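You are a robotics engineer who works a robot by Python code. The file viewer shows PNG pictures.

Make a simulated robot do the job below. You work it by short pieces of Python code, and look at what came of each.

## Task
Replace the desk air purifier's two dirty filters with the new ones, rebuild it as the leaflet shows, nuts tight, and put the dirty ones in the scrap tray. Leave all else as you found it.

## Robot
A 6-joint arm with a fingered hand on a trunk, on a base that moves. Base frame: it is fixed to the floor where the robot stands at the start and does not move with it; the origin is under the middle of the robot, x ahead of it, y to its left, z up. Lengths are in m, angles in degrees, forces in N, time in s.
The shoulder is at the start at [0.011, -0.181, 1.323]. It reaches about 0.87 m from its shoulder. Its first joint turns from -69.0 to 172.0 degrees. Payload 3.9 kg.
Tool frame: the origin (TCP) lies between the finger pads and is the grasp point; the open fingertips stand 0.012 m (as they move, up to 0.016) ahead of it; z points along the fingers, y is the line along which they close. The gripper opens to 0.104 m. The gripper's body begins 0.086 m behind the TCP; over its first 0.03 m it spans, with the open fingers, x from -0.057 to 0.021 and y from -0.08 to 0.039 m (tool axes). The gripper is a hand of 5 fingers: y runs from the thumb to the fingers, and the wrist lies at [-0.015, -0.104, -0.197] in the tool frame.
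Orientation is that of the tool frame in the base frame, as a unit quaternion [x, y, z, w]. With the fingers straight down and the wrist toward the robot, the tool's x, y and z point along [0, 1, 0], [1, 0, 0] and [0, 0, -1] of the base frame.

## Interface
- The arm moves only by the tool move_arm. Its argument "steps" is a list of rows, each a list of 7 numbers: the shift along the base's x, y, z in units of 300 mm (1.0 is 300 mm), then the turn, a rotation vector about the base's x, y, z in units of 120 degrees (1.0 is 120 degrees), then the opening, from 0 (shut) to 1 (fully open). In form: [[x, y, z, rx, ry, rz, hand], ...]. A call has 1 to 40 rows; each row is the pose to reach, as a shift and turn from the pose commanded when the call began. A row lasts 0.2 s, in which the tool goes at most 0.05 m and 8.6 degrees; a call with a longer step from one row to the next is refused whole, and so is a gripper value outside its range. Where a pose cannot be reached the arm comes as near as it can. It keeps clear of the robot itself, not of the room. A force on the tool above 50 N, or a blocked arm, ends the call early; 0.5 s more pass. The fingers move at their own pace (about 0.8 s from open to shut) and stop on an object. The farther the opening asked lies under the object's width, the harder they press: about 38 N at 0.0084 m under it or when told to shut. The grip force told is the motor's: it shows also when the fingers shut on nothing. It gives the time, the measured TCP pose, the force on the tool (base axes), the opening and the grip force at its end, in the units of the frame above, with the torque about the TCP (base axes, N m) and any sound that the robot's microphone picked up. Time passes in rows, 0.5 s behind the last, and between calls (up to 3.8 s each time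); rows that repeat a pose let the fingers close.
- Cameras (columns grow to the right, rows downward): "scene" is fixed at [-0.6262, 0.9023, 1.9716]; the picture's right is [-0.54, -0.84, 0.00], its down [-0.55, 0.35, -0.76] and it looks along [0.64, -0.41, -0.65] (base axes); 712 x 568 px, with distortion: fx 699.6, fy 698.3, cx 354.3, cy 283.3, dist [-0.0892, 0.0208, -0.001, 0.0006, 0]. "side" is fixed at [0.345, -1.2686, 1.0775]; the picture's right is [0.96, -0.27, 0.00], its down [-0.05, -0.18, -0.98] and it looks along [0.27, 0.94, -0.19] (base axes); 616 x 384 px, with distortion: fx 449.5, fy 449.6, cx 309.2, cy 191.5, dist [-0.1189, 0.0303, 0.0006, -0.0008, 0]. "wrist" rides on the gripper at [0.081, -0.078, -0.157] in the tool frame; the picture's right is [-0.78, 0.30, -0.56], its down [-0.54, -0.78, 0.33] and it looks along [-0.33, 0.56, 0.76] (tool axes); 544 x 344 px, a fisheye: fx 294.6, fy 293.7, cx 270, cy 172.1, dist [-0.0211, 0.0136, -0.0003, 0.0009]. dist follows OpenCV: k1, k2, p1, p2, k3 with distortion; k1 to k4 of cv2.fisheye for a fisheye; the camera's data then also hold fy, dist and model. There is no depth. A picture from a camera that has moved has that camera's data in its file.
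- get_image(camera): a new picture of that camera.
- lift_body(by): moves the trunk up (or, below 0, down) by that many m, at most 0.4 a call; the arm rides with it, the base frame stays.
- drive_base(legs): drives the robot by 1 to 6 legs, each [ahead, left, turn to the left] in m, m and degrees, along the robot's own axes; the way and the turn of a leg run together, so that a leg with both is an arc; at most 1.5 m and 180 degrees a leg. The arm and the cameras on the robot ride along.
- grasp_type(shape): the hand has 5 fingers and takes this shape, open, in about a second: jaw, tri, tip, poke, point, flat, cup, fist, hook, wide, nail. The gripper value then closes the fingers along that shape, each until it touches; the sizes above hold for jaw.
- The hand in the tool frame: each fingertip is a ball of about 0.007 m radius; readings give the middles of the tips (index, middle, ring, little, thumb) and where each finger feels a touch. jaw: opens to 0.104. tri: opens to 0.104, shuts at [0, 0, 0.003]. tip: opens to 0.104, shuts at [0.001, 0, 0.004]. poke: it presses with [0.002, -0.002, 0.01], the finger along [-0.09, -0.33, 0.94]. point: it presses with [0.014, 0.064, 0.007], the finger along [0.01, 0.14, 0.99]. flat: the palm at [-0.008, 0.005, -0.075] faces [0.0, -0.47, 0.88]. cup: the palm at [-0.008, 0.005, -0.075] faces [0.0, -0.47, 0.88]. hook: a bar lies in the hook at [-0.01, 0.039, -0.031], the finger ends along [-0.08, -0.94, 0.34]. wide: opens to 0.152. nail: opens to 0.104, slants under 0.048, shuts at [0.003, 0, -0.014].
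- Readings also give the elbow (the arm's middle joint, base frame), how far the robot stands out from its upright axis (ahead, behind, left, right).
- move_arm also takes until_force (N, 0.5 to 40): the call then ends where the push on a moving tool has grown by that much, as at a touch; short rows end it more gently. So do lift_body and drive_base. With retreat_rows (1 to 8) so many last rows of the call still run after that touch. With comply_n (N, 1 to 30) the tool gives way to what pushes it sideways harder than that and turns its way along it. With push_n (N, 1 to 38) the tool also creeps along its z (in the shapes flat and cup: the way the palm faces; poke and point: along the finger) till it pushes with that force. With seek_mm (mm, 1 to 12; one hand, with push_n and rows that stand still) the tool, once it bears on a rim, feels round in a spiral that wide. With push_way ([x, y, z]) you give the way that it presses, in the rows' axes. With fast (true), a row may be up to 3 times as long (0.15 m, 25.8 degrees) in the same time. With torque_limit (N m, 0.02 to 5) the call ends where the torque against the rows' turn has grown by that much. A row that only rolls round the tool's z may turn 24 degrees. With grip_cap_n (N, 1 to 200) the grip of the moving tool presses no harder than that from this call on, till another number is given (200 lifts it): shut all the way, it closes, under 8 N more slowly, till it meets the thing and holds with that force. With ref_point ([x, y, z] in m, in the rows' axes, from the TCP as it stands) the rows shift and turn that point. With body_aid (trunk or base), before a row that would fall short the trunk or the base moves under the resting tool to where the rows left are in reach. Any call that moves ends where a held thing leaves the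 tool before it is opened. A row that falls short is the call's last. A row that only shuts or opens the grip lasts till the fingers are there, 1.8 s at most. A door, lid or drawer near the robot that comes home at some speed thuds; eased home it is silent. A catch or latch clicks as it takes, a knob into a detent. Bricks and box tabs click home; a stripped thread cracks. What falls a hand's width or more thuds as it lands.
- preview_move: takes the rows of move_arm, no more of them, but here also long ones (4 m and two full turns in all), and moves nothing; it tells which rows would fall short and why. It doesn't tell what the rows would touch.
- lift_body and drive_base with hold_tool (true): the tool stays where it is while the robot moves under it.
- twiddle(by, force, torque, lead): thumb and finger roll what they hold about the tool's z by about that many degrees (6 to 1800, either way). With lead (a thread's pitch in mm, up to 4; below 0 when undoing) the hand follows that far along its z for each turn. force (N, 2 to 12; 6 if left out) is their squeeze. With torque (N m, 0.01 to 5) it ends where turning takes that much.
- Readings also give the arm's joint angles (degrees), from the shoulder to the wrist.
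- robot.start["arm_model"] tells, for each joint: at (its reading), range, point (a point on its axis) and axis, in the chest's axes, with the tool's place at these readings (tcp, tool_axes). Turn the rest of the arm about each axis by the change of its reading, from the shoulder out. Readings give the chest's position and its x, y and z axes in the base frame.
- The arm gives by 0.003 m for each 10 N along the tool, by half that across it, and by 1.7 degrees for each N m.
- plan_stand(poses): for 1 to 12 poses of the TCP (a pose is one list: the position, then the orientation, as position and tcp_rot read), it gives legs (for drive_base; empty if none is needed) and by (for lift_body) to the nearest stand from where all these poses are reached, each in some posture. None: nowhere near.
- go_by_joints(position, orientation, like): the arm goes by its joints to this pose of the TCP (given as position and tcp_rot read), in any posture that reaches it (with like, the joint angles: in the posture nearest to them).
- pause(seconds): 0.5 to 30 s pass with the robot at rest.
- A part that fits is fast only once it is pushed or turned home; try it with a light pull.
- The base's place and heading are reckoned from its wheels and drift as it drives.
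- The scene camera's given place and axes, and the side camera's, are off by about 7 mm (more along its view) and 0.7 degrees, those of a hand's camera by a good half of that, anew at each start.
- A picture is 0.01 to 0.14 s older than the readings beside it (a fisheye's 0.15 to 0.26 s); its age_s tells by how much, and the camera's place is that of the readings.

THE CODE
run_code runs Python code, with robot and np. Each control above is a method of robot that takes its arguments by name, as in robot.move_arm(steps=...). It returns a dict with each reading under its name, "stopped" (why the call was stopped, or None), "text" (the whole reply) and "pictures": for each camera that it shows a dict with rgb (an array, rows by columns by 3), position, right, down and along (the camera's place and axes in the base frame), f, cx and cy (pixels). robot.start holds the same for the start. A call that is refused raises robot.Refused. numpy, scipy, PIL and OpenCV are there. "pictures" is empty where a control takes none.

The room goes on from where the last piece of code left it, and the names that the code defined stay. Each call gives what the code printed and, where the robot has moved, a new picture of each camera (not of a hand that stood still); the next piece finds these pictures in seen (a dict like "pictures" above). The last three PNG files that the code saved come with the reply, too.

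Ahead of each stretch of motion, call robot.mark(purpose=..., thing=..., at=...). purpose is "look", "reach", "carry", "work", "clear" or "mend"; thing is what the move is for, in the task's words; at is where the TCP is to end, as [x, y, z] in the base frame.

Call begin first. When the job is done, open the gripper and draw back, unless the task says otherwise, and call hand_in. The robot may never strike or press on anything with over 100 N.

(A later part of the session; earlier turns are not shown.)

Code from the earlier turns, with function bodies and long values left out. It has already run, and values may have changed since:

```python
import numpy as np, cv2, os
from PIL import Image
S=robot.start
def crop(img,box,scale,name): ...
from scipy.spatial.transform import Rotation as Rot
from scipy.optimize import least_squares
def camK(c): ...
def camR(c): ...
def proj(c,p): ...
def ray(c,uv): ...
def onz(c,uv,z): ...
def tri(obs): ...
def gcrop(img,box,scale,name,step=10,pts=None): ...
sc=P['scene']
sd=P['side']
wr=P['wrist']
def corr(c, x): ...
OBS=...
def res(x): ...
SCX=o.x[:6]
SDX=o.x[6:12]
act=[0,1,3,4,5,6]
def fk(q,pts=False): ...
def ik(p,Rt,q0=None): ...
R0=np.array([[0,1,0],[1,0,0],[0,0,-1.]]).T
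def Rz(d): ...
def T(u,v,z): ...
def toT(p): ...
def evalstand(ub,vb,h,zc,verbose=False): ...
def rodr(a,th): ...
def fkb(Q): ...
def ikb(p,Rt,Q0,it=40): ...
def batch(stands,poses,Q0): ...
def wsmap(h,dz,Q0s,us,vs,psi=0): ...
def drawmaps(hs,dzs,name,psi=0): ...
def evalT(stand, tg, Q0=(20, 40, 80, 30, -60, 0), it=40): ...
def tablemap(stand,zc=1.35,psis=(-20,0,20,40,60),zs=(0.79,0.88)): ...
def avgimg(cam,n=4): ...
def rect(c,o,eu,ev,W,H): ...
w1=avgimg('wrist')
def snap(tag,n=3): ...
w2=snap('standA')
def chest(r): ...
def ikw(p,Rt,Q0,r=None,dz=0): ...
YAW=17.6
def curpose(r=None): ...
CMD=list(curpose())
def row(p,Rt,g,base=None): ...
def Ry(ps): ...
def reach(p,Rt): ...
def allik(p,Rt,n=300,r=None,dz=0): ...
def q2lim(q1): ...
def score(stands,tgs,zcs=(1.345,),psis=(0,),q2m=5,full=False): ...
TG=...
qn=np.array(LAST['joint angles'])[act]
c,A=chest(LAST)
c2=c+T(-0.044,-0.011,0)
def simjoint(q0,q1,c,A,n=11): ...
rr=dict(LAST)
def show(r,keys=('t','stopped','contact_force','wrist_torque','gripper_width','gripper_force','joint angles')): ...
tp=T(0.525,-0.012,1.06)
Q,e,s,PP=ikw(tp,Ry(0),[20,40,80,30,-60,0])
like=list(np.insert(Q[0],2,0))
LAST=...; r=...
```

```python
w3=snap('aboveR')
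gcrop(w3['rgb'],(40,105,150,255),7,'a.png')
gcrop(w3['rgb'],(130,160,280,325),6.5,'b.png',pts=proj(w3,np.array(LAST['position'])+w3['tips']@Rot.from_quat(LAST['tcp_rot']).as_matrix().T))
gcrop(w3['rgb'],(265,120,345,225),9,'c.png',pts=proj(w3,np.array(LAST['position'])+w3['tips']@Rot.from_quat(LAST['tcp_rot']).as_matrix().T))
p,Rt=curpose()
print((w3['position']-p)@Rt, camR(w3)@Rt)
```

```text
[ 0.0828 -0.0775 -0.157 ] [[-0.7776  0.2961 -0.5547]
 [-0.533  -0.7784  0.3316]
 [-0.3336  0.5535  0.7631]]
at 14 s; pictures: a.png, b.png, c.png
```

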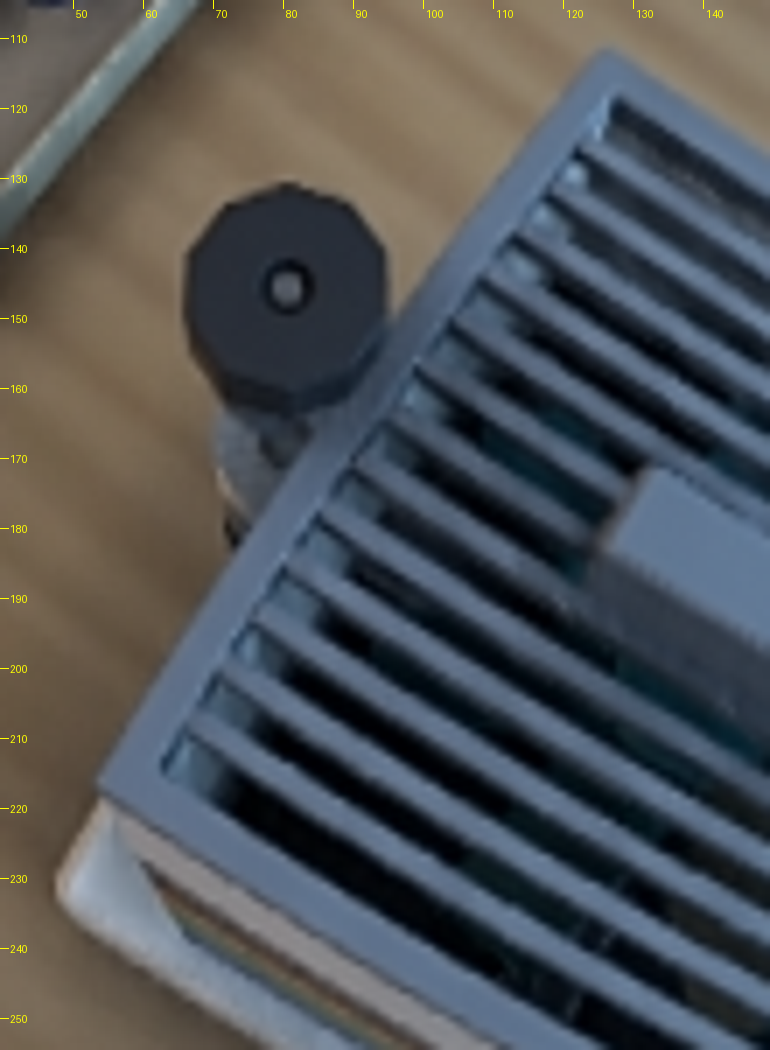

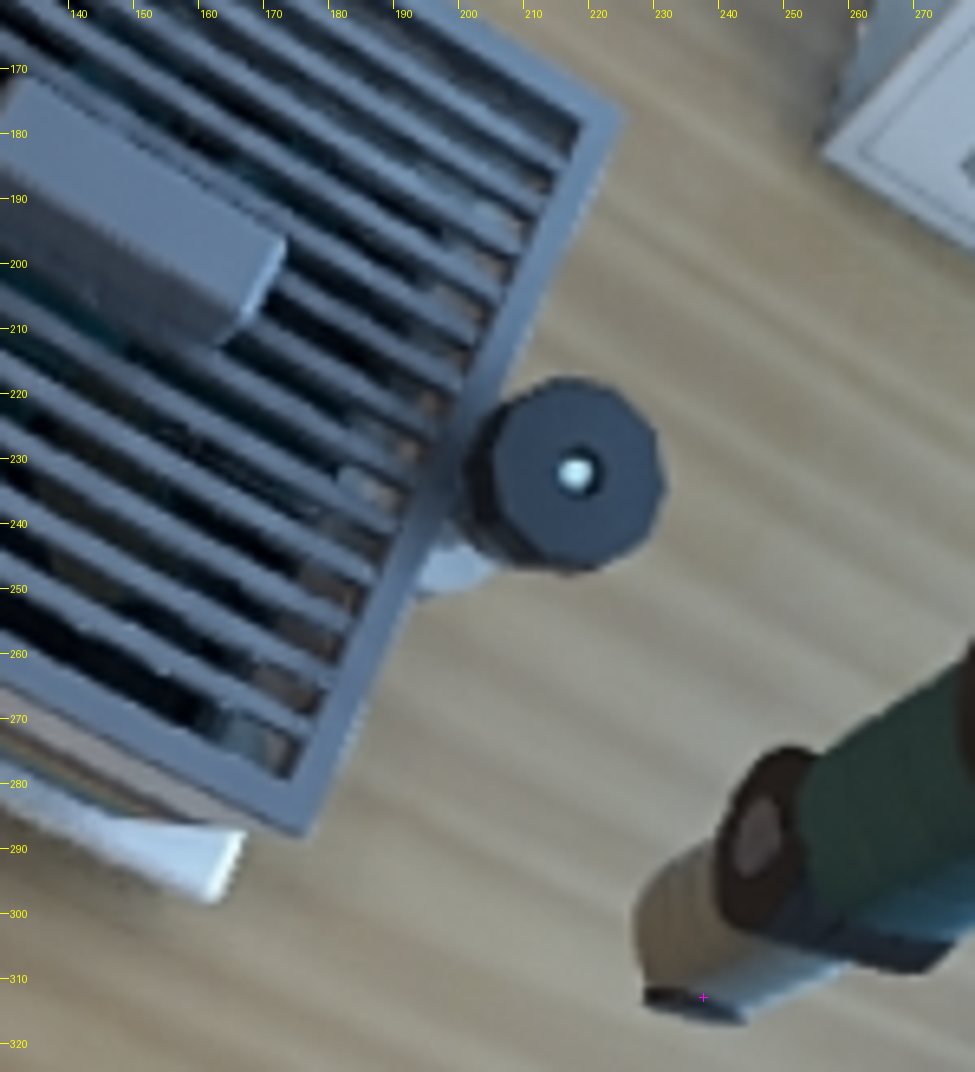

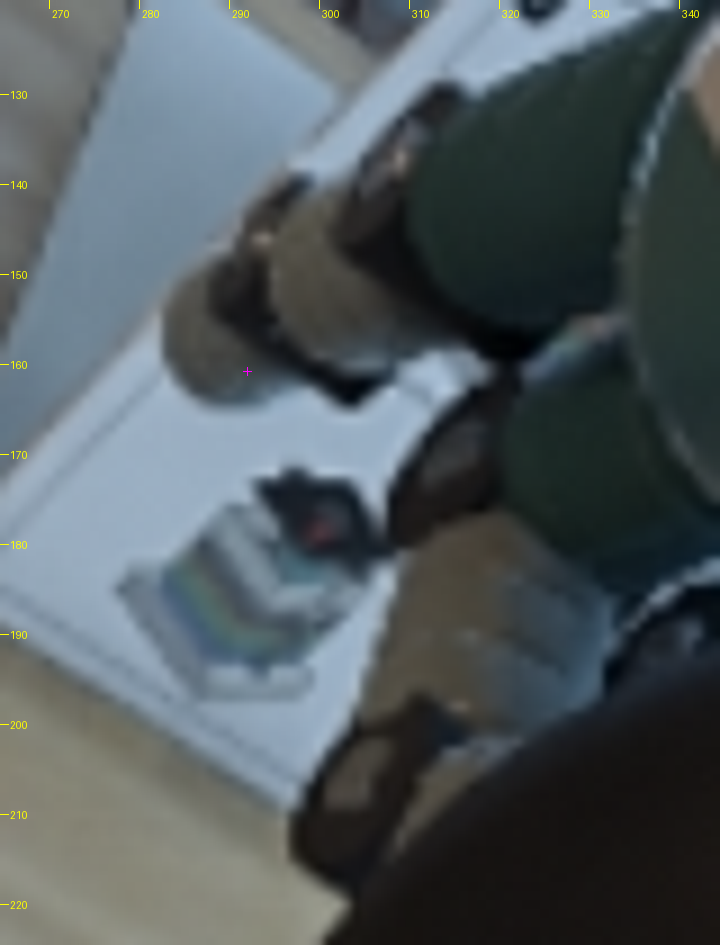

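```python
F3={'nutL':(80.3,145.0),'nutR':(218.2,232.0),'top++':(126.3,110.9),'top-+':(53.3,216.3),'top+-':(225.6,177.0),'top--':(176.2,288.5)}
for k,uv in F3.items(): print(k,toT(onz(w3,uv,0.971 if 'nut' in k else 0.9565)[0]))
F2={'nutR':(36.0,225.3),'top++':(51.3,80.5),'top+-':(92.7,187.3)}
for k,uv in F2.items(): print(k,toT(onz(w2,uv,0.971 if 'nut' in k else 0.9565)[0]), toT(tri([(w2,uv),(w3,F3[k])])[0]),tri([(w2,uv),(w3,F3[k])])[1])
for c in (wr,w1,w2,w3):
    print(c['position'],c['along'])
p,Rt=curpose(S); print((wr['position']-p)@Rt, camR(wr)@Rt)
print((w2['position']-w2['tcp'])@Rot.from_quat(w2['quat']).as_matrix(), camR(w2)@Rot.from_quat(w2['quat']).as_matrix())
print(robot.get_image(camera='wrist')['text'])
```

```text
nutL [0.538  0.1368 0.971 ]
nutR [ 0.5386 -0.0102  0.971 ]
top++ [0.6005 0.1254 0.9565]
top-+ [0.4757 0.1245 0.9565]
top+- [0.6007 0.0016 0.9565]
top-- [0.476  0.0006 0.9565]
nutR [ 0.5374 -0.0092  0.971 ] [ 0.5377 -0.0096  0.9733] [array([ 0.1, -0.2]), array([0. , 0.2])]
top++ [0.5986 0.1263 0.9565] [0.5985 0.1245 0.9594] [array([ 0.2, -0.3]), array([-0. ,  0.4])]
top+- [0.5994 0.0019 0.9565] [0.5995 0.0018 0.958 ] [array([ 0.2, -0.4]), array([0. , 0.4])]
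[ 0.462  -0.3783  1.2227] [ 0.554  -0.3323 -0.7633]
[ 0.5643 -0.1221  1.2228] [ 0.6439 -0.0415 -0.7641]
[0.5558 0.1051 1.2227] [ 0.6139  0.2003 -0.7635]
[0.4078 0.2019 1.2153] [ 0.6297 -0.148  -0.7626]
[ 0.0817 -0.0774 -0.1575] [[-0.7766  0.2946 -0.5568]
 [-0.5338 -0.7771  0.3334]
 [-0.3345  0.5562  0.7608]]
[ 0.0803 -0.0799 -0.1566] [[-0.7764  0.2942 -0.5574]
 [-0.5335 -0.7776  0.3326]
 [-0.3356  0.5556  0.7607]]
taken
at 16 s; pictures: none, as the robot has not moved
```

```python
import re,json
from scipy.spatial.transform import Slerp
def cmdpos():
    t=robot.preview_move(steps=[[0,0,0,0,0,0,G[0]]])['text']
    tips=np.array(json.loads(re.search(r'\(base frame\): (\[\[.*\]\])',t).group(1)))
    return (tips-np.array(LAST['fingertips'])@CMD[1].T).mean(0)
G=[1.0]
CMD=[T(0.525,-0.012,1.06),Ry(0)]
print('cmd',toT(cmdpos()))
def asR(o): return Ry(o) if np.isscalar(o) else o
def mkpath(wps,acc=0.014,end=0.006):
    # wps: (uvz, yaw or R, grip, step, blend)
    P_=[CMD[0]]+[T(*w[0]) for w in wps]; R_=[CMD[1]]+[asR(w[1]) for w in wps]; G_=[G[0]]+[w[2] for w in wps]
    St=[w[3] for w in wps]; Bl=[0]+[(w[4] if len(w)>4 else 0) for w in wps]
    X=np.array([np.r_[p,Rot.from_matrix(r@CMD[1].T).as_rotvec()*0.33,g*0.02] for p,r,g in zip(P_,R_,G_)])
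    dist=lambda d:np.maximum(np.maximum(np.linalg.norm(d[...,:3],axis=-1),np.linalg.norm(d[...,3:6],axis=-1)),np.abs(d[...,6]))
    L=[max(dist(X[i+1]-X[i]),1e-6) for i in range(len(X)-1)]
    pts=[X[0]];sp=[St[0]]
    for i in range(len(L)):
        b0=min(Bl[i],L[i]*.5,L[i-1]*.5) if i>0 else 0
        b1=min(Bl[i+1],L[i]*.5,L[i+1]*.5) if i<len(L)-1 else 0
        d=(X[i+1]-X[i])/L[i]
        for s in np.linspace(b0,L[i]-b1,60)[1:]: pts.append(X[i]+d*s); sp.append(St[i])
        if b1>0:
            d2=(X[i+2]-X[i+1])/L[i+1]; a=X[i+1]-d*b1; c=X[i+1]+d2*b1
            for t in np.linspace(0,1,30)[1:]: pts.append((1-t)**2*a+2*t*(1-t)*X[i+1]+t*t*c); sp.append(St[i]*(1-t)+St[i+1]*t)
    pts=np.array(pts); s=np.r_[0,np.cumsum(dist(np.diff(pts,axis=0)))]; v=np.array(sp,float)
    v[0]=min(v[0],0.008); v[-1]=min(v[-1],end)
    for i in range(1,len(v)): v[i]=min(v[i],np.sqrt(v[i-1]**2+2*acc*(s[i]-s[i-1])))
    for i in range(len(v)-2,-1,-1): v[i]=min(v[i],np.sqrt(v[i+1]**2+2*acc*(s[i+1]-s[i])))
    tt=np.r_[0,np.cumsum(np.diff(s)/(0.5*(v[1:]+v[:-1])))]
    n=max(1,int(np.ceil(tt[-1]-1e-6)))
    Y=np.array([[np.interp(t,tt,pts[:,k]) for k in range(7)] for t in np.linspace(0,tt[-1],n+1)[1:]])
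    rows=[list((y[:3]-CMD[0])/0.3)+list(np.degrees(y[3:6]/0.33)/120)+[float(np.clip(y[6]/0.02,0,1))] for y in Y]
    return rows,P_[-1],R_[-1],G_[-1]
MOUNT_P=np.array([0.081,-0.078,-0.157]); 
def go(wps,hold=0,check=True,quiet=False,acc=0.014,end=0.006,**kw):
    global LAST
    rows,p,Rt,g=mkpath(wps,acc,end); rows+= [rows[-1]]*hold
    assert len(rows)<=40,len(rows)
    if check:
        t=robot.preview_move(steps=rows)['text']
        if 'every row is in reach' not in t: print('PREVIEW',t); return None
    r=robot.move_arm(steps=rows,**kw); LAST=r; G[0]=g
    if r['stopped'] is None and not any(k in kw for k in('push_n','comply_n','seek_mm')): CMD[0]=p; CMD[1]=Rt
    else:
        CMD[1]=curpose()[1] if (r['stopped'] is not None and np.linalg.norm(rows[-1][3:6])>0.01) or 'comply_n' in kw else Rt
        CMD[0]=cmdpos()
    if not quiet: show(r); print('    cmd',toT(CMD[0]),'rows',len(rows))
    return r
CMD[0]=cmdpos()
robot.mark(purpose="reach",thing="right thumb nut",at=list(T(0.538,-0.0105,0.968)))
r=go([((0.538,-0.0105,1.003),0,0.45,0.03)])
print(r['fingertips'],toT(cmdpos()))
w4=snap('nearR')
def tipsw(c): return c['tcp']+c['tips']@Rot.from_quat(c['quat']).as_matrix().T
gcrop(w4['rgb'],(190,160,330,300),7,'a.png',pts=proj(w4,np.r_[tipsw(w4),[T(0.5386,-0.0102,0.971)]]))
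gcrop(w4['rgb'],(0,70,200,340),4,'b.png')
```

```text
cmd [ 0.5251 -0.0116  1.0602]
TCP(table) [ 0.5387 -0.0125  1.0029] rot [ 0.07 -0.09  0.13] {'t': 20.4, 'stopped': None, 'contact_force': [-0.4, 0.1, 0.3], 'wrist_torque': [-0.01, -0.01, 0.02], 'gripper_width': 0.0455, 'gripper_force': 0.0, 'joint angles': [21.8, 10.8, 0.0, 104.5, -7.9, -93.7, 27.8]}
    ["joints allow a turn about the tool's z of: [70.0, -120.0]"]
    cmd [ 0.538  -0.0105  1.003 ] rows 4
[[-0.0005, 0.0319, 0.004], [-0.01, -0.0042, -0.0468], [-0.0252, -0.0069, -0.0547], [-0.0362, -0.0074, -0.061], [0.0, -0.0307, 0.0021]] [ 0.5373 -0.0106  1.0029]
at 20 s; pictures: scene, wrist, side, a.png, b.png
```

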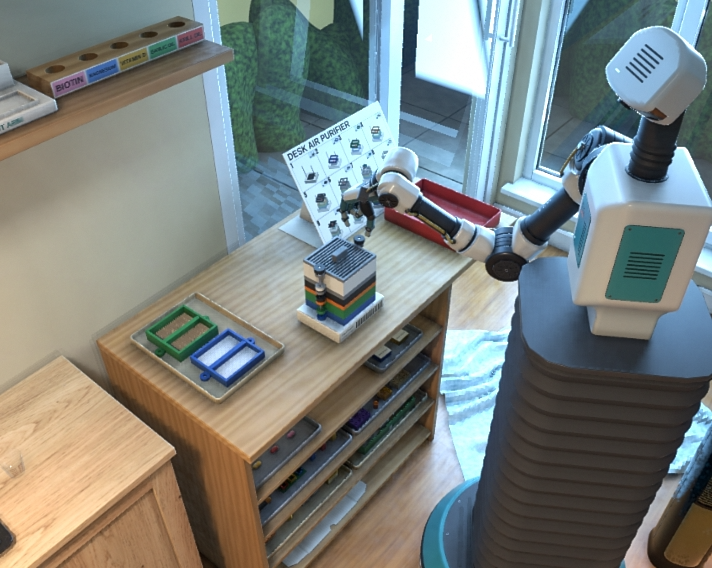

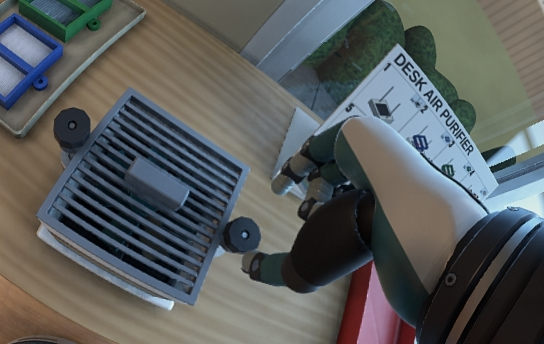

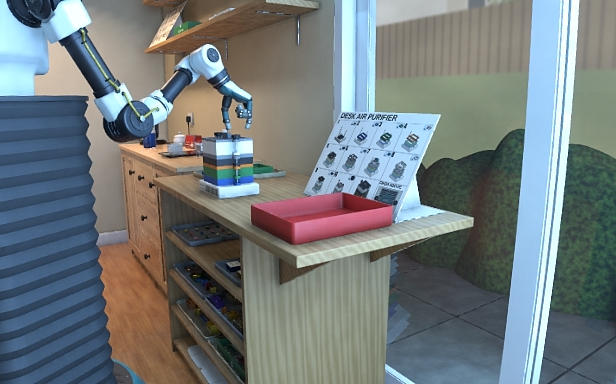

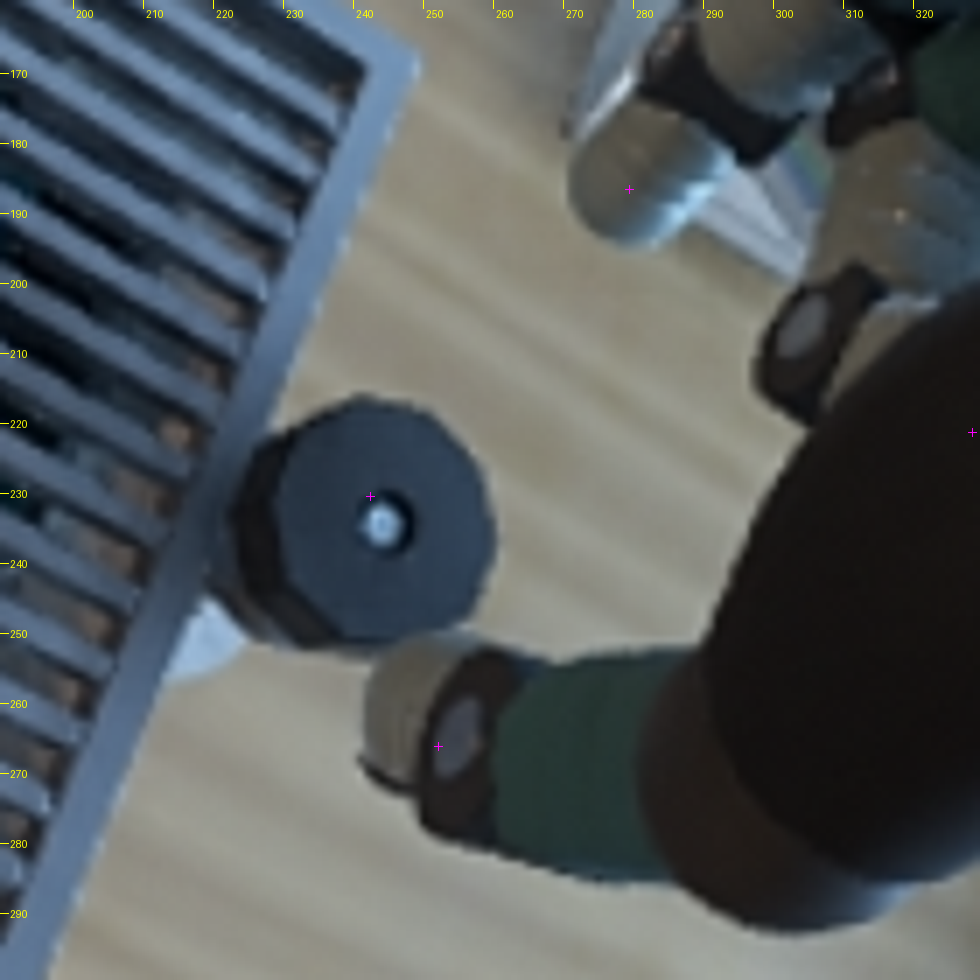

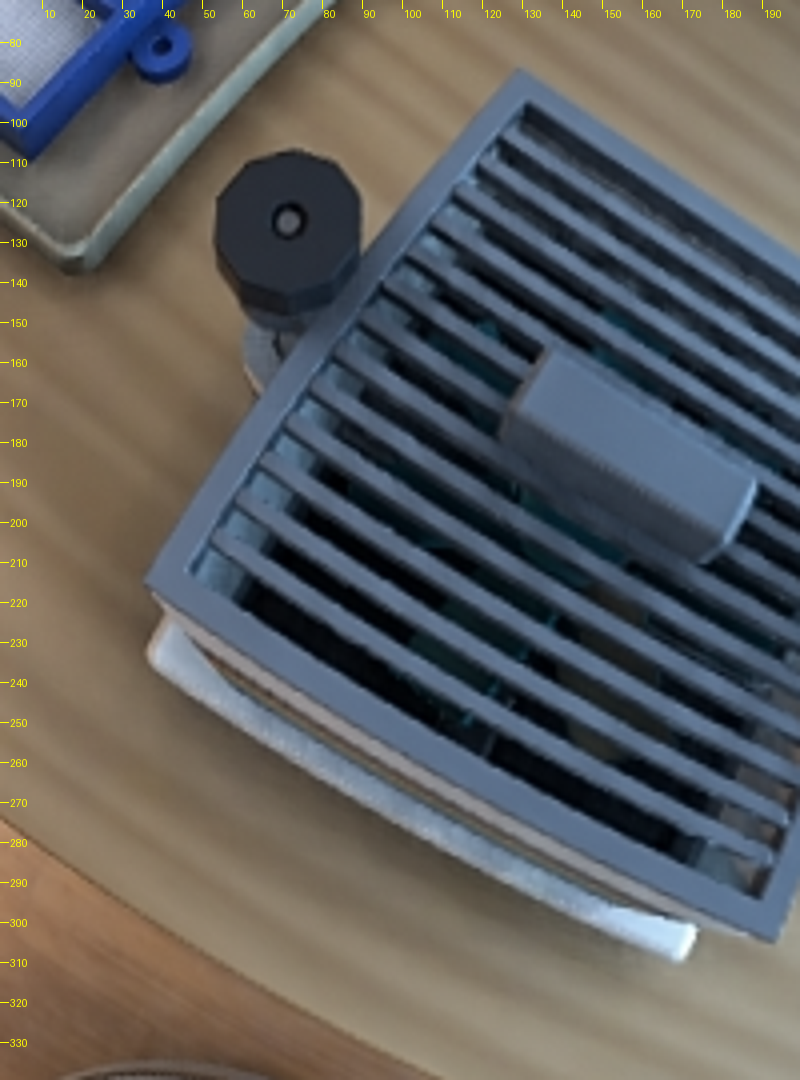

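```python
F4={'nutL':(71.3,124.0),'nutR':(244.7,233.7),'top++':(129.5,86.3),'top-+':(35.7,215),'top+-':(249.7,167.3),'top--':(194,304.5)}
for k,uv in F4.items(): print(k,toT(onz(w4,uv,0.971 if 'nut' in k else 0.9565)[0]), toT(tri([(w4,uv),(w3,F3[k])])[0]),tri([(w4,uv),(w3,F3[k])])[1])
for c,cm in ((w3,(0.525,-0.012,1.06)),(w4,(0.538,-0.0105,1.003))):
    Rt=Rot.from_quat(c['quat']).as_matrix()
    print('cam-derived',toT(c['position']-Rt@MOUNT_P),'read',toT(c['tcp']),'cmd',cm, (camR(c)@Ry(0)).round(4).tolist())
r=robot.get_image(camera='wrist'); print(r['pictures']['wrist']['position'],w4['position'])
def fkT(r):
    c,A=chest(r); p,Rt,_,_=fkb(np.array(r['joint angles'])[act][None]); return toT(A@p[0]+c)
print('fk',fkT(LAST))
```

```text
nutL [0.5364 0.1354 0.971 ] [0.5455 0.1429 0.9494] [array([ 0.4, -0.2]), array([-0.3,  0.1])]
nutR [ 0.5372 -0.0128  0.971 ] [ 0.5314 -0.0052  0.9878] [array([ 0.1, -1.7]), array([-0.1,  1.4])]
top++ [0.5991 0.124  0.9565] [0.6102 0.1287 0.9401] [array([-0.3, -0. ]), array([0.2, 0. ])]
top-+ [0.4736 0.1228 0.9565] [0.4753 0.1255 0.9491] [array([ 0.1, -1.9]), array([-0.1,  1.5])]
top+- [ 0.5995 -0.0009  0.9565] [0.5964 0.0021 0.9624] [array([-0.6, -1.5]), array([0.5, 1.3])]
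top-- [ 0.4749 -0.0022  0.9565] [0.4723 0.01   0.9918] [array([ 0.1, -0.2]), array([-0.1,  0.1])]
cam-derived [ 0.5282 -0.0115  1.0583] read [ 0.5277 -0.0133  1.0583] cmd (0.525, -0.012, 1.06) [[-0.7776, 0.297, -0.5543], [-0.5343, -0.7767, 0.3335], [-0.3315, 0.5555, 0.7626]]
cam-derived [ 0.5378 -0.0124  1.0028] read [ 0.5387 -0.0125  1.0029] cmd (0.538, -0.0105, 1.003) [[-0.7781, 0.2949, -0.5547], [-0.5329, -0.7774, 0.3342], [-0.3326, 0.5556, 0.762]]
[0.4172 0.2039 1.1598] [0.4172 0.2039 1.1598]
fk [ 0.5339 -0.0086  1.0067]
at 20 s; pictures: none, as the robot has not moved
```

```python
r=go([((0.536,-0.0115,0.972),0,0.36,0.015)],until_force=4)
print(r['fingertips'])
w5=snap('atR')
gcrop(w5['rgb'],(210,160,330,290),8,'a.png',pts=proj(w5,np.r_[tipsw(w5),[w5['tcp']]]))
s_=avgimg('side',3); gcrop(s_['rgb'],(205,100,265,160),14,'b.png',step=5)
s_=avgimg('scene',3); gcrop(s_['rgb'],(330,210,390,270),14,'c.png',step=5)
```

```text
TCP(table) [ 0.5351 -0.0117  0.9729] rot [ 0.07 -0.09  0.13] {'t': 22.0, 'stopped': None, 'contact_force': [-0.2, -0.7, 0.4], 'wrist_torque': [-0.03, 0.04, 0.02], 'gripper_width': 0.0394, 'gripper_force': 0.1, 'joint angles': [18.6, 10.1, 0.0, 102.6, -8.7, -88.8, 28.9]}
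    ["joints allow a turn about the tool's z of: [80.0, -120.0]"]
    cmd [ 0.536  -0.0115  0.972 ] rows 3
[[-0.0006, 0.0257, 0.0046], [-0.01, -0.0042, -0.0468], [-0.0252, -0.0069, -0.0547], [-0.0365, -0.0076, -0.061], [0.0005, -0.0272, 0.0028]]
at 22 s; pictures: scene, wrist, side, a.png, b.png, c.png
```

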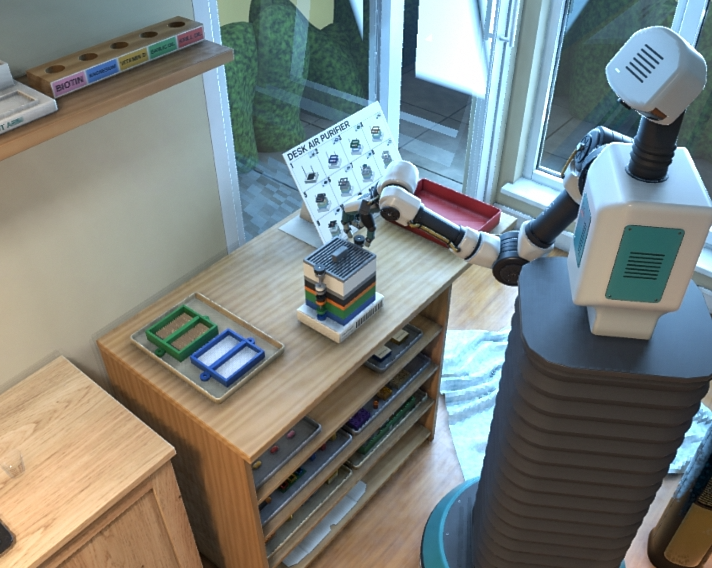

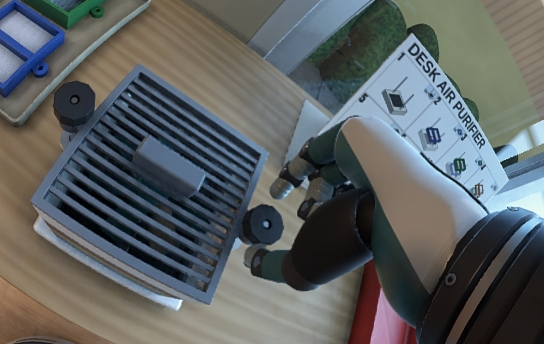

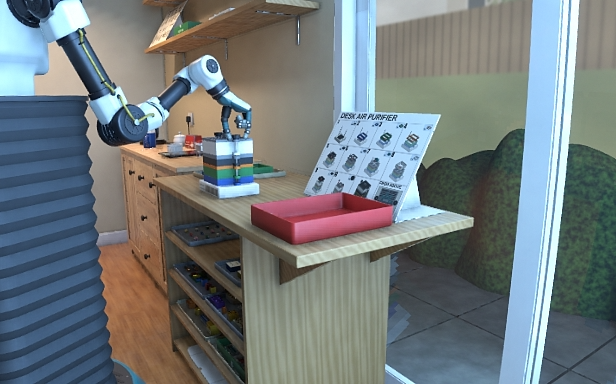

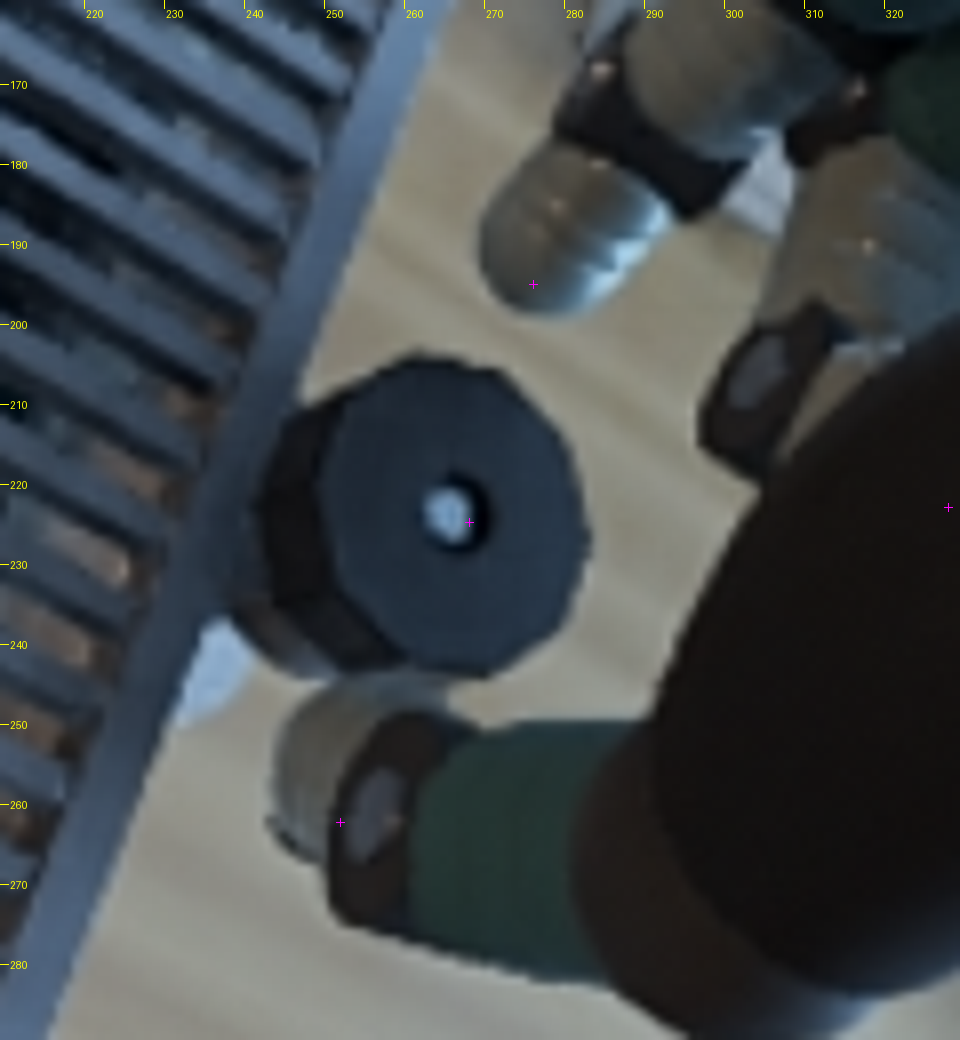

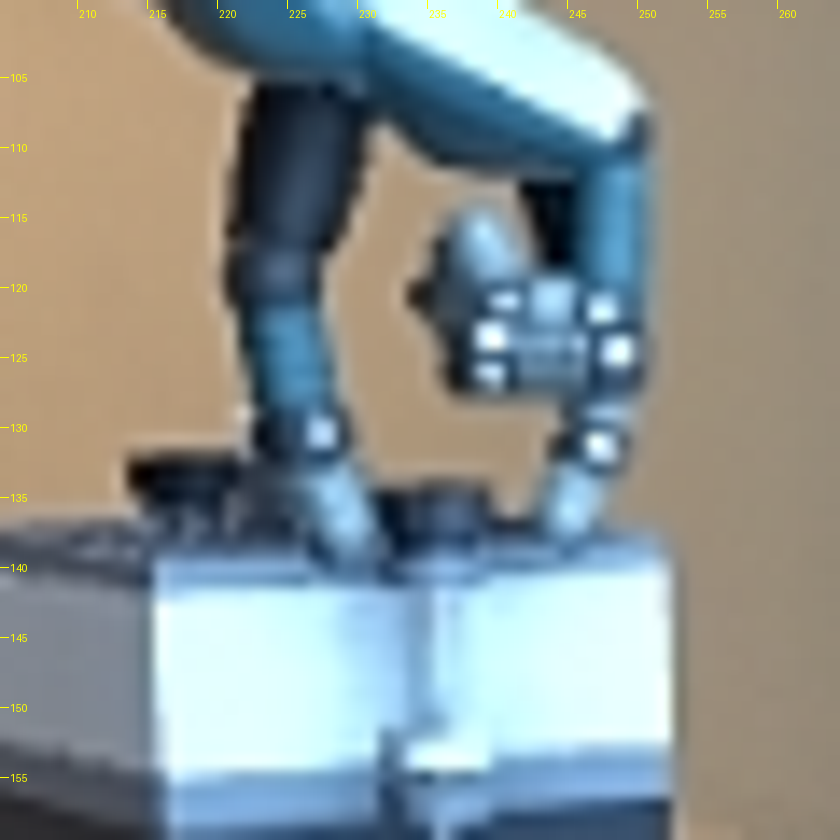

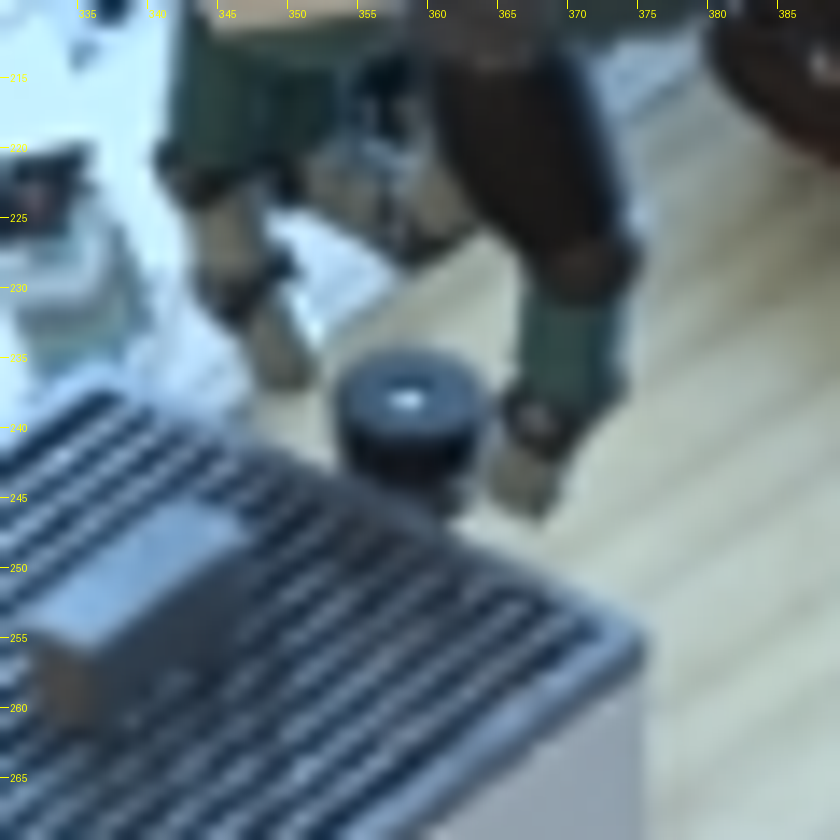

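```python
gcrop(w5['rgb'],(20,50,290,320),4,'a.png')
MOUNT_R=np.mean([camR(c)@Rot.from_quat(c['quat']).as_matrix() for c in (w2,w3,w4,w5)],0); u_,_,v_=np.linalg.svd(MOUNT_R); MOUNT_R=u_@v_
print(MOUNT_R,[ (c['position']-c['tcp'])@Rot.from_quat(c['quat']).as_matrix() for c in (w2,w3,w4,w5)])
```

```text
[[-0.7773  0.295  -0.5556]
 [-0.5328 -0.7783  0.3322]
 [-0.3345  0.5543  0.7622]] [array([ 0.0803, -0.0799, -0.1566]), array([ 0.0828, -0.0775, -0.157 ]), array([ 0.0811, -0.079 , -0.1569]), array([ 0.0809, -0.0781, -0.1568])]
at 22 s; pictures: a.png
```

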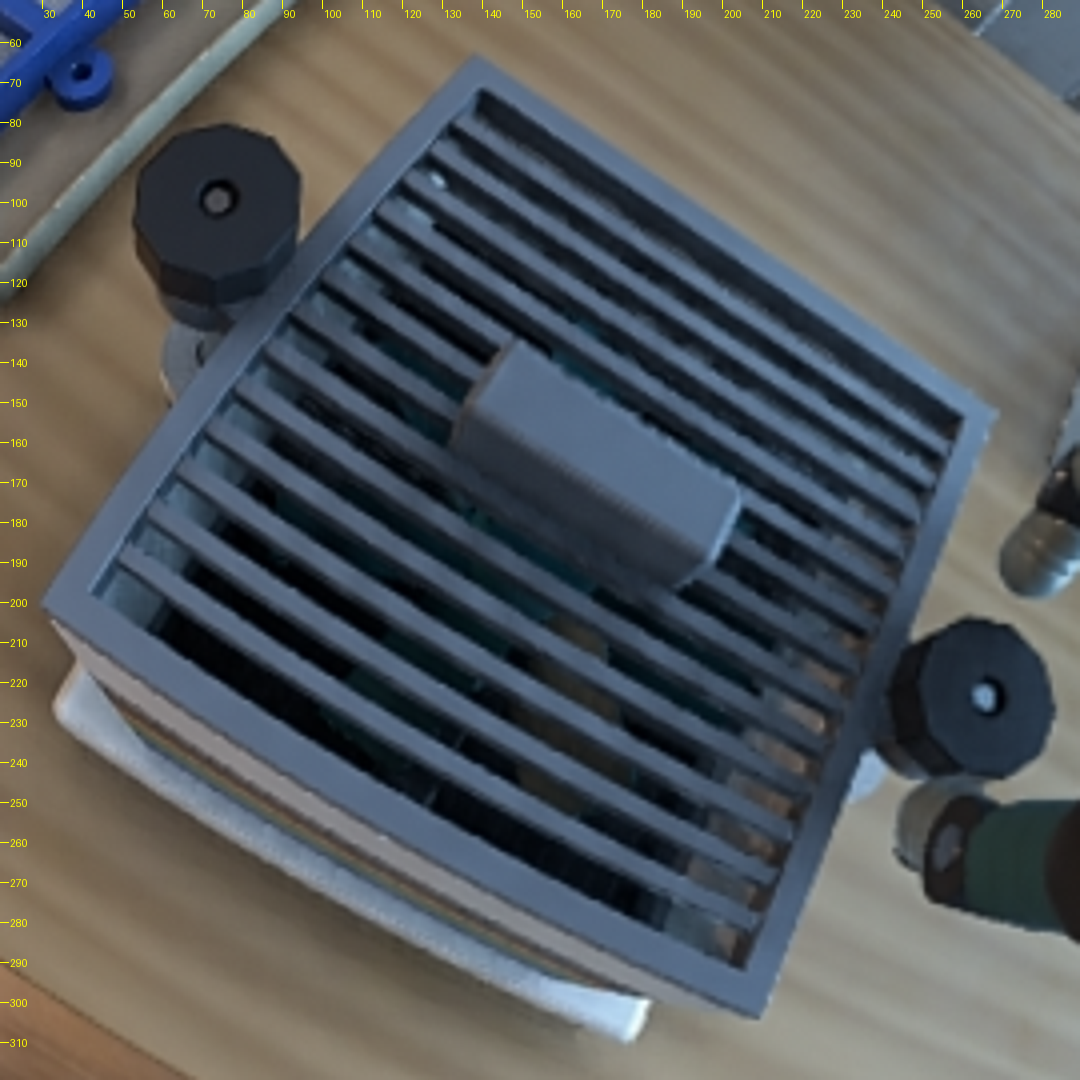

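```python
F5={'nutL':(73.8,98.5),'nutR':(266.2,224.1),'top++':(138.2,62.8),'top-+':(29.8,199.7),'top+-':(268.8,152.8),'top--':(209.2,304.3)}
RT=Rz(YAW)
def wcam(p,Rt,m):
    # true camera for TCP pose (base frame), m: mount shift (tool), rotvec (tool)
    c={k:w3[k] for k in('f','fy','cx','cy','dist','model')}
    c['position']=p+Rt@(MOUNT_P+m[:3]); M=MOUNT_R@Rot.from_rotvec(m[3:]).as_matrix().T@Rt.T
    c['right'],c['down'],c['along']=M; return c
def nominal_pose(c):
    Rt=camR(c).T@MOUNT_R
    return 0.5*(c['tcp']+c['position']-Rt@MOUNT_P),Rt
def purpts(x):
    cu,cv,yw,zt_,a,b,zn=x; Rm=Rz(yw); c=np.array([cu,cv,0])
    d={'top++':(a,a,zt_),'top-+':(-a,a,zt_),'top+-':(a,-a,zt_),'top--':(-a,-a,zt_),'nutL':(0,b,zn),'nutR':(0,-b,zn)}
    return {k:RT@(c+Rm@np.array(v)) for k,v in d.items()}
views=[(w2,F2,None,None,0.002),(w3,F3,(0.525,-0.012,1.06),[(290.5,157),(238.5,303)],0.0008),(w4,F4,(0.538,-0.0105,1.003),[(280.3,185.5),(252,261.5)],0.0006),(w5,F5,(0.536,-0.0115,0.972),[(278.3,189.5),(254.5,255)],0.0006)]
fx={'sc':(sc,{k:OBS[k]['sc'] for k in('nutL','nutR','top--','top+-','top-+')},[(349.6,235.1),(367,244.1)]),'sd':(sd,{k:OBS[k]['sd'] for k in('nutL','nutR','top--','top+-','top-+')},[(245.1,136.1),(229.5,137.7)])}
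fx['sd'][1]['nutR']=(235.5,134.4); fx['sd'][1]['nutL']=(217.3,132.0); fx['sc'][1]['nutR']=(358.6,237.9)
def res(x,pr=False):
    m=x[:6]; pp=purpts(x[6:13]); r=list(m[:3]/0.004)+list(m[3:]/np.radians(0.35))
    for i,(c,F,cm,tips,sg) in enumerate(views):
        d=x[13+6*i:19+6*i]; p,Rt=nominal_pose(c)
        if cm is not None: p=0.5*(p+T(*cm))
        p=p+d[:3]; Rt=Rot.from_rotvec(d[3:]).as_matrix()@Rt; cc=wcam(p,Rt,m)
        r+=list(d[:3]/np.array([sg,sg,0.0007]))+list(d[3:]/np.radians(0.15))
        e=np.array([proj(cc,pp[k])[0]-uv for k,uv in F.items()]); r+=list(e.ravel()/0.4)
        if pr: print('w',i,np.abs(e).max().round(2),d[:3]*1000)
        if tips:
            tw=p+c['tips'][[0,4]]@Rt.T; e=proj(cc,tw)-tips; r+=list(e.ravel()/2.0)
            if pr: print('  tips',e.round(1).tolist())
    for i,(c,F,tips) in enumerate(fx.values()):
        d=x[37+6*i:43+6*i]; cc=corr(c,d); r+=list(d[:3]/0.008)+list(d[3:]/np.radians(0.7))
        e=np.array([proj(cc,pp[k])[0]-uv for k,uv in F.items()]); r+=list(e.ravel()/0.4)
        e2=proj(cc,tw)-tips; r+=list(e2.ravel()/0.5)
        if pr: print('fixed',np.abs(e).max().round(2),e2.round(1).tolist())
    return np.array(r)
x0=np.r_[np.zeros(6),0.535,0.063,0,0.958,0.062,0.0735,0.972,np.zeros(24),SCX,SDX]
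o=least_squares(res,x0,x_scale='jac'); res(o.x,True)
sig=np.sqrt(np.diag(np.linalg.inv(o.jac.T@o.jac)))
print('mount',o.x[:3]*1000,np.degrees(o.x[3:6]),sig[:3]*1000); print('pur',o.x[6:13],sig[6:13],o.cost)
MNT=o.x[:6].copy(); PUR=o.x[6:13].copy(); SCX2=o.x[37:43].copy(); SDX2=o.x[43:49].copy()
print({k:toT(v) for k,v in purpts(PUR).items()})
```

```text
w 0 0.31 [-2.0686  1.3056  0.1883]
w 1 0.54 [ 0.2269  0.0493 -0.7314]
  tips [[-0.3, -0.0], [-0.9, 0.1]]
w 2 0.44 [-0.2214 -0.069  -0.8118]
  tips [[-0.9, -0.8], [1.1, -0.3]]
w 3 0.63 [ 0.3023 -0.1227  1.3619]
  tips [[-1.6, 2.3], [-0.9, 1.2]]
fixed 0.65 [[0.4, 0.4], [-0.4, -0.8]]
fixed 0.82 [[0.1, 0.5], [0.0, -0.9]]
mount [ 2.509  -5.6035 -4.7882] [ 0.0989 -0.1333  0.0598] [0.9827 0.8991 1.1814]
pur [0.5299 0.064  0.2958 0.9638 0.0614 0.0727 0.9781] [0.0008 0.0008 0.2507 0.0011 0.0003 0.0004 0.0011] 30.381059550995207
{'top++': array([0.591 , 0.1257, 0.9638]), 'top-+': array([0.4681, 0.1251, 0.9638]), 'top+-': array([0.5917, 0.0029, 0.9638]), 'top--': array([0.4688, 0.0022, 0.9638]), 'nutL': array([0.5295, 0.1367, 0.9781]), 'nutR': array([ 0.5303, -0.0087,  0.9781])}
at 22 s; pictures: none, as the robot has not moved
```

```python
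r=go([((0.5305,-0.0087,0.976),0,0.30,0.01)])
robot.mark(purpose="work",thing="right thumb nut",at=list(T(0.5305,-0.0087,0.985)))
r=robot.twiddle(by=-360,force=8,lead=-1.0); LAST=r; show(r); print(r['text'])
w6=snap('R1turn')
gcrop(w6['rgb'],(210,160,330,290),8,'a.png')
```

```text
TCP(table) [ 0.5291 -0.0092  0.9768] rot [ 0.14 -0.18  0.13] {'t': 22.7, 'stopped': None, 'contact_force': [0.7, 0.6, 0.8], 'wrist_torque': [0.01, -0.03, -0.02], 'gripper_width': 0.0319, 'gripper_force': 15.1, 'joint angles': [18.5, 9.3, 0.0, 103.8, -9.5, -89.8, 28.6]}
    ['touch: [[-0.0006, 0.0152, 0.0028], -, -, -, [0.0, -0.0124, 0.0022]]', "joints allow a turn about the tool's z of: [70.0, -120.0]"]
    cmd [ 0.5305 -0.0087  0.976 ] rows 1
TCP(table) [ 0.5288 -0.0184  0.9837] rot [ 1.59 -1.98 24.09] {'t': 89.2, 'stopped': 'the grip shut on nothing', 'contact_force': [4.7, 4.5, -1.4], 'wrist_torque': [0.05, 0.01, 0.02], 'gripper_width': 0.0162, 'gripper_force': 38.4, 'joint angles': [13.4, 22.6, 0.0, 110.8, 16.1, -84.0, 14.9]}
    ['mean force: [4.35, 1.04, 5.79]', 'fingers rolled: -196.0', 'strokes: 7', 'stopped: the grip shut on nothing']
t: 89.2
position: [0.5096, 0.1423, 0.9837]
tcp_rot: [0.409, 0.912, 0.022, -0.001]
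contact_force: [4.7, 4.5, -1.4]
mean force: [4.35, 1.04, 5.79]
wrist_torque: [0.05, 0.01, 0.02]
gripper_width: 0.0162
gripper_force: 38.4
shape: tip
fingertips: [[0.0013, 0.0227, 0.0022], [-0.009, -0.0011, -0.0538], [-0.0245, -0.0053, -0.0635], [-0.0351, -0.0061, -0.0698], [0.0019, 0.0173, -0.0061]]
joint angles: [13.4, 22.6, 0.0, 110.8, 16.1, -84.0, 14.9]
elbow: [0.2338, -0.1337, 1.0294]
trunk travel left (down, up): [-0.425, 0.032]
robot x, y, heading: [-0.0703, -0.0141, 49.7]
stands out: [0.548, 0.307, 0.284, 0.405]
chest position: [-0.0862, -0.0381, 1.3219]
chest axes: [[0.6508, 0.7592, -0.0054], [-0.7592, 0.6508, 0.0031], [0.0059, 0.0021, 1.0]]
fingers rolled: -196.0
strokes: 7
stopped: the grip shut on nothing
at 90 s; pictures: scene, wrist, side, a.png
```

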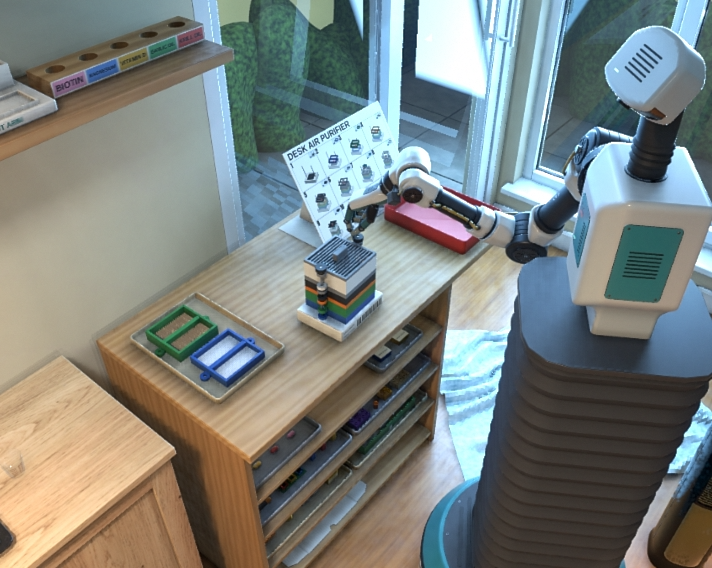

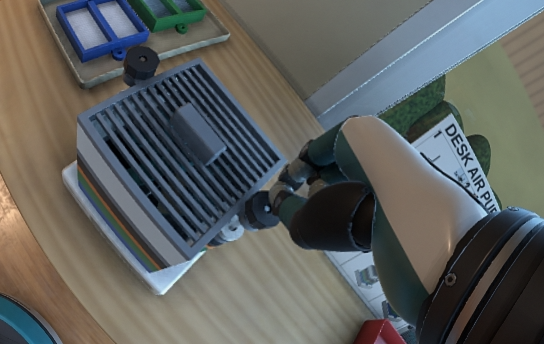

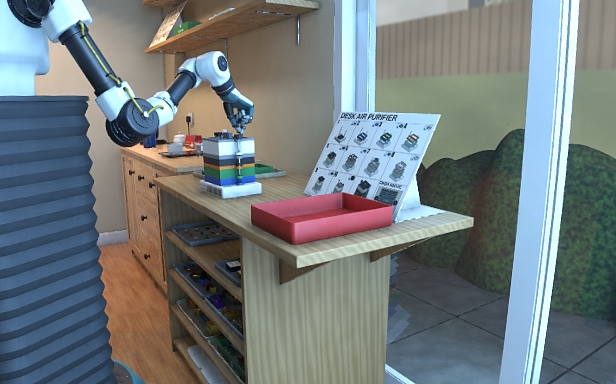

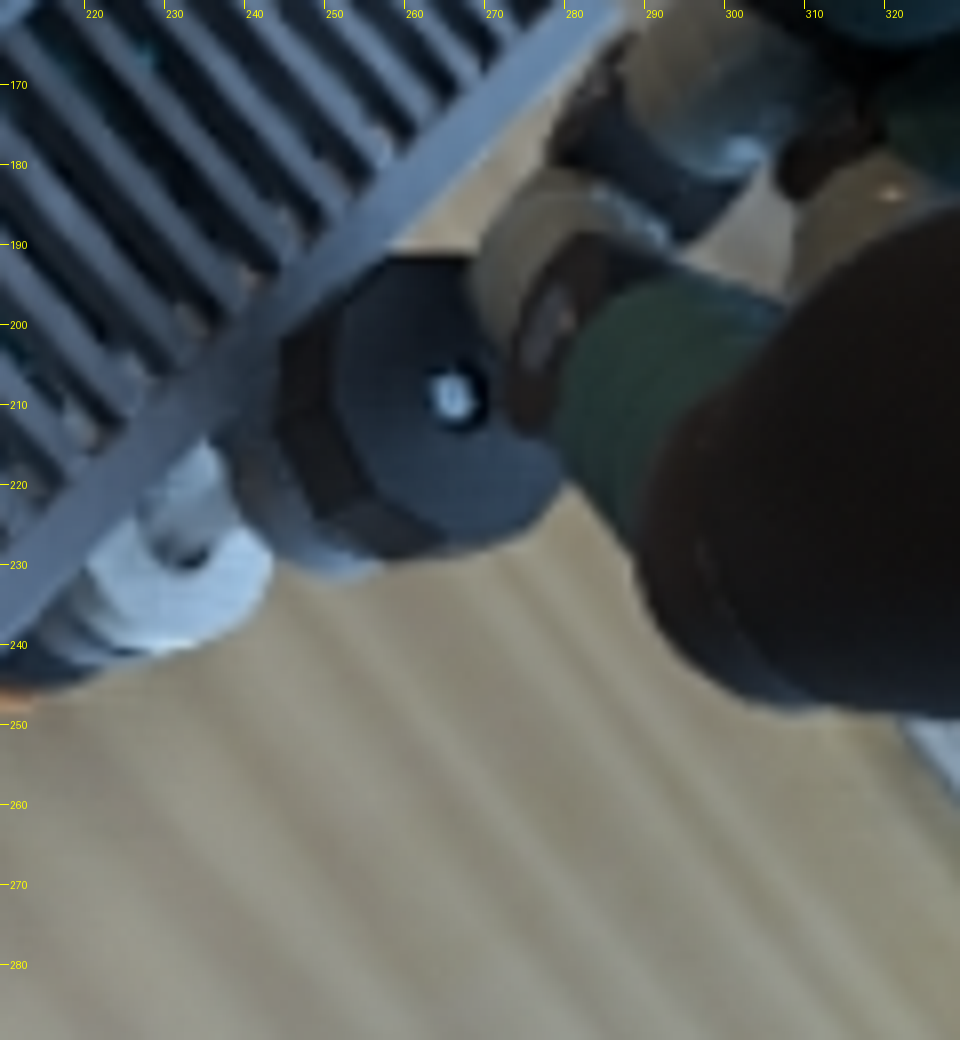

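```python
def tcam(c,cm=None):
    p,Rt=nominal_pose(c)
    if cm is not None: p=0.5*(p+cm)
    d=wcam(p,Rt,MNT); d['rgb']=c['rgb']; return d
c6=tcam(w6)
gcrop(w6['rgb'],(50,30,310,300),4,'a.png',pts=proj(c6,list(purpts(PUR).values())))
s_=avgimg('scene',3); 
a=Image.fromarray(sc['rgb']).crop((285,225,395,350)).resize((660,750),Image.BICUBIC); b=Image.fromarray(s_['rgb']).crop((285,225,395,350)).resize((660,750),Image.BICUBIC)
big=Image.new('RGB',(1320,750)); big.paste(a,(0,0)); big.paste(b,(660,0)); big.save('b.png')
s_=avgimg('side',3); gcrop(s_['rgb'],(195,100,275,200),10,'c.png',step=5)
print(toT(cmdpos()))
```

```text
[ 0.5302 -0.0192  0.9854]
at 94 s; pictures: scene, wrist, side, a.png, b.png, c.png
```

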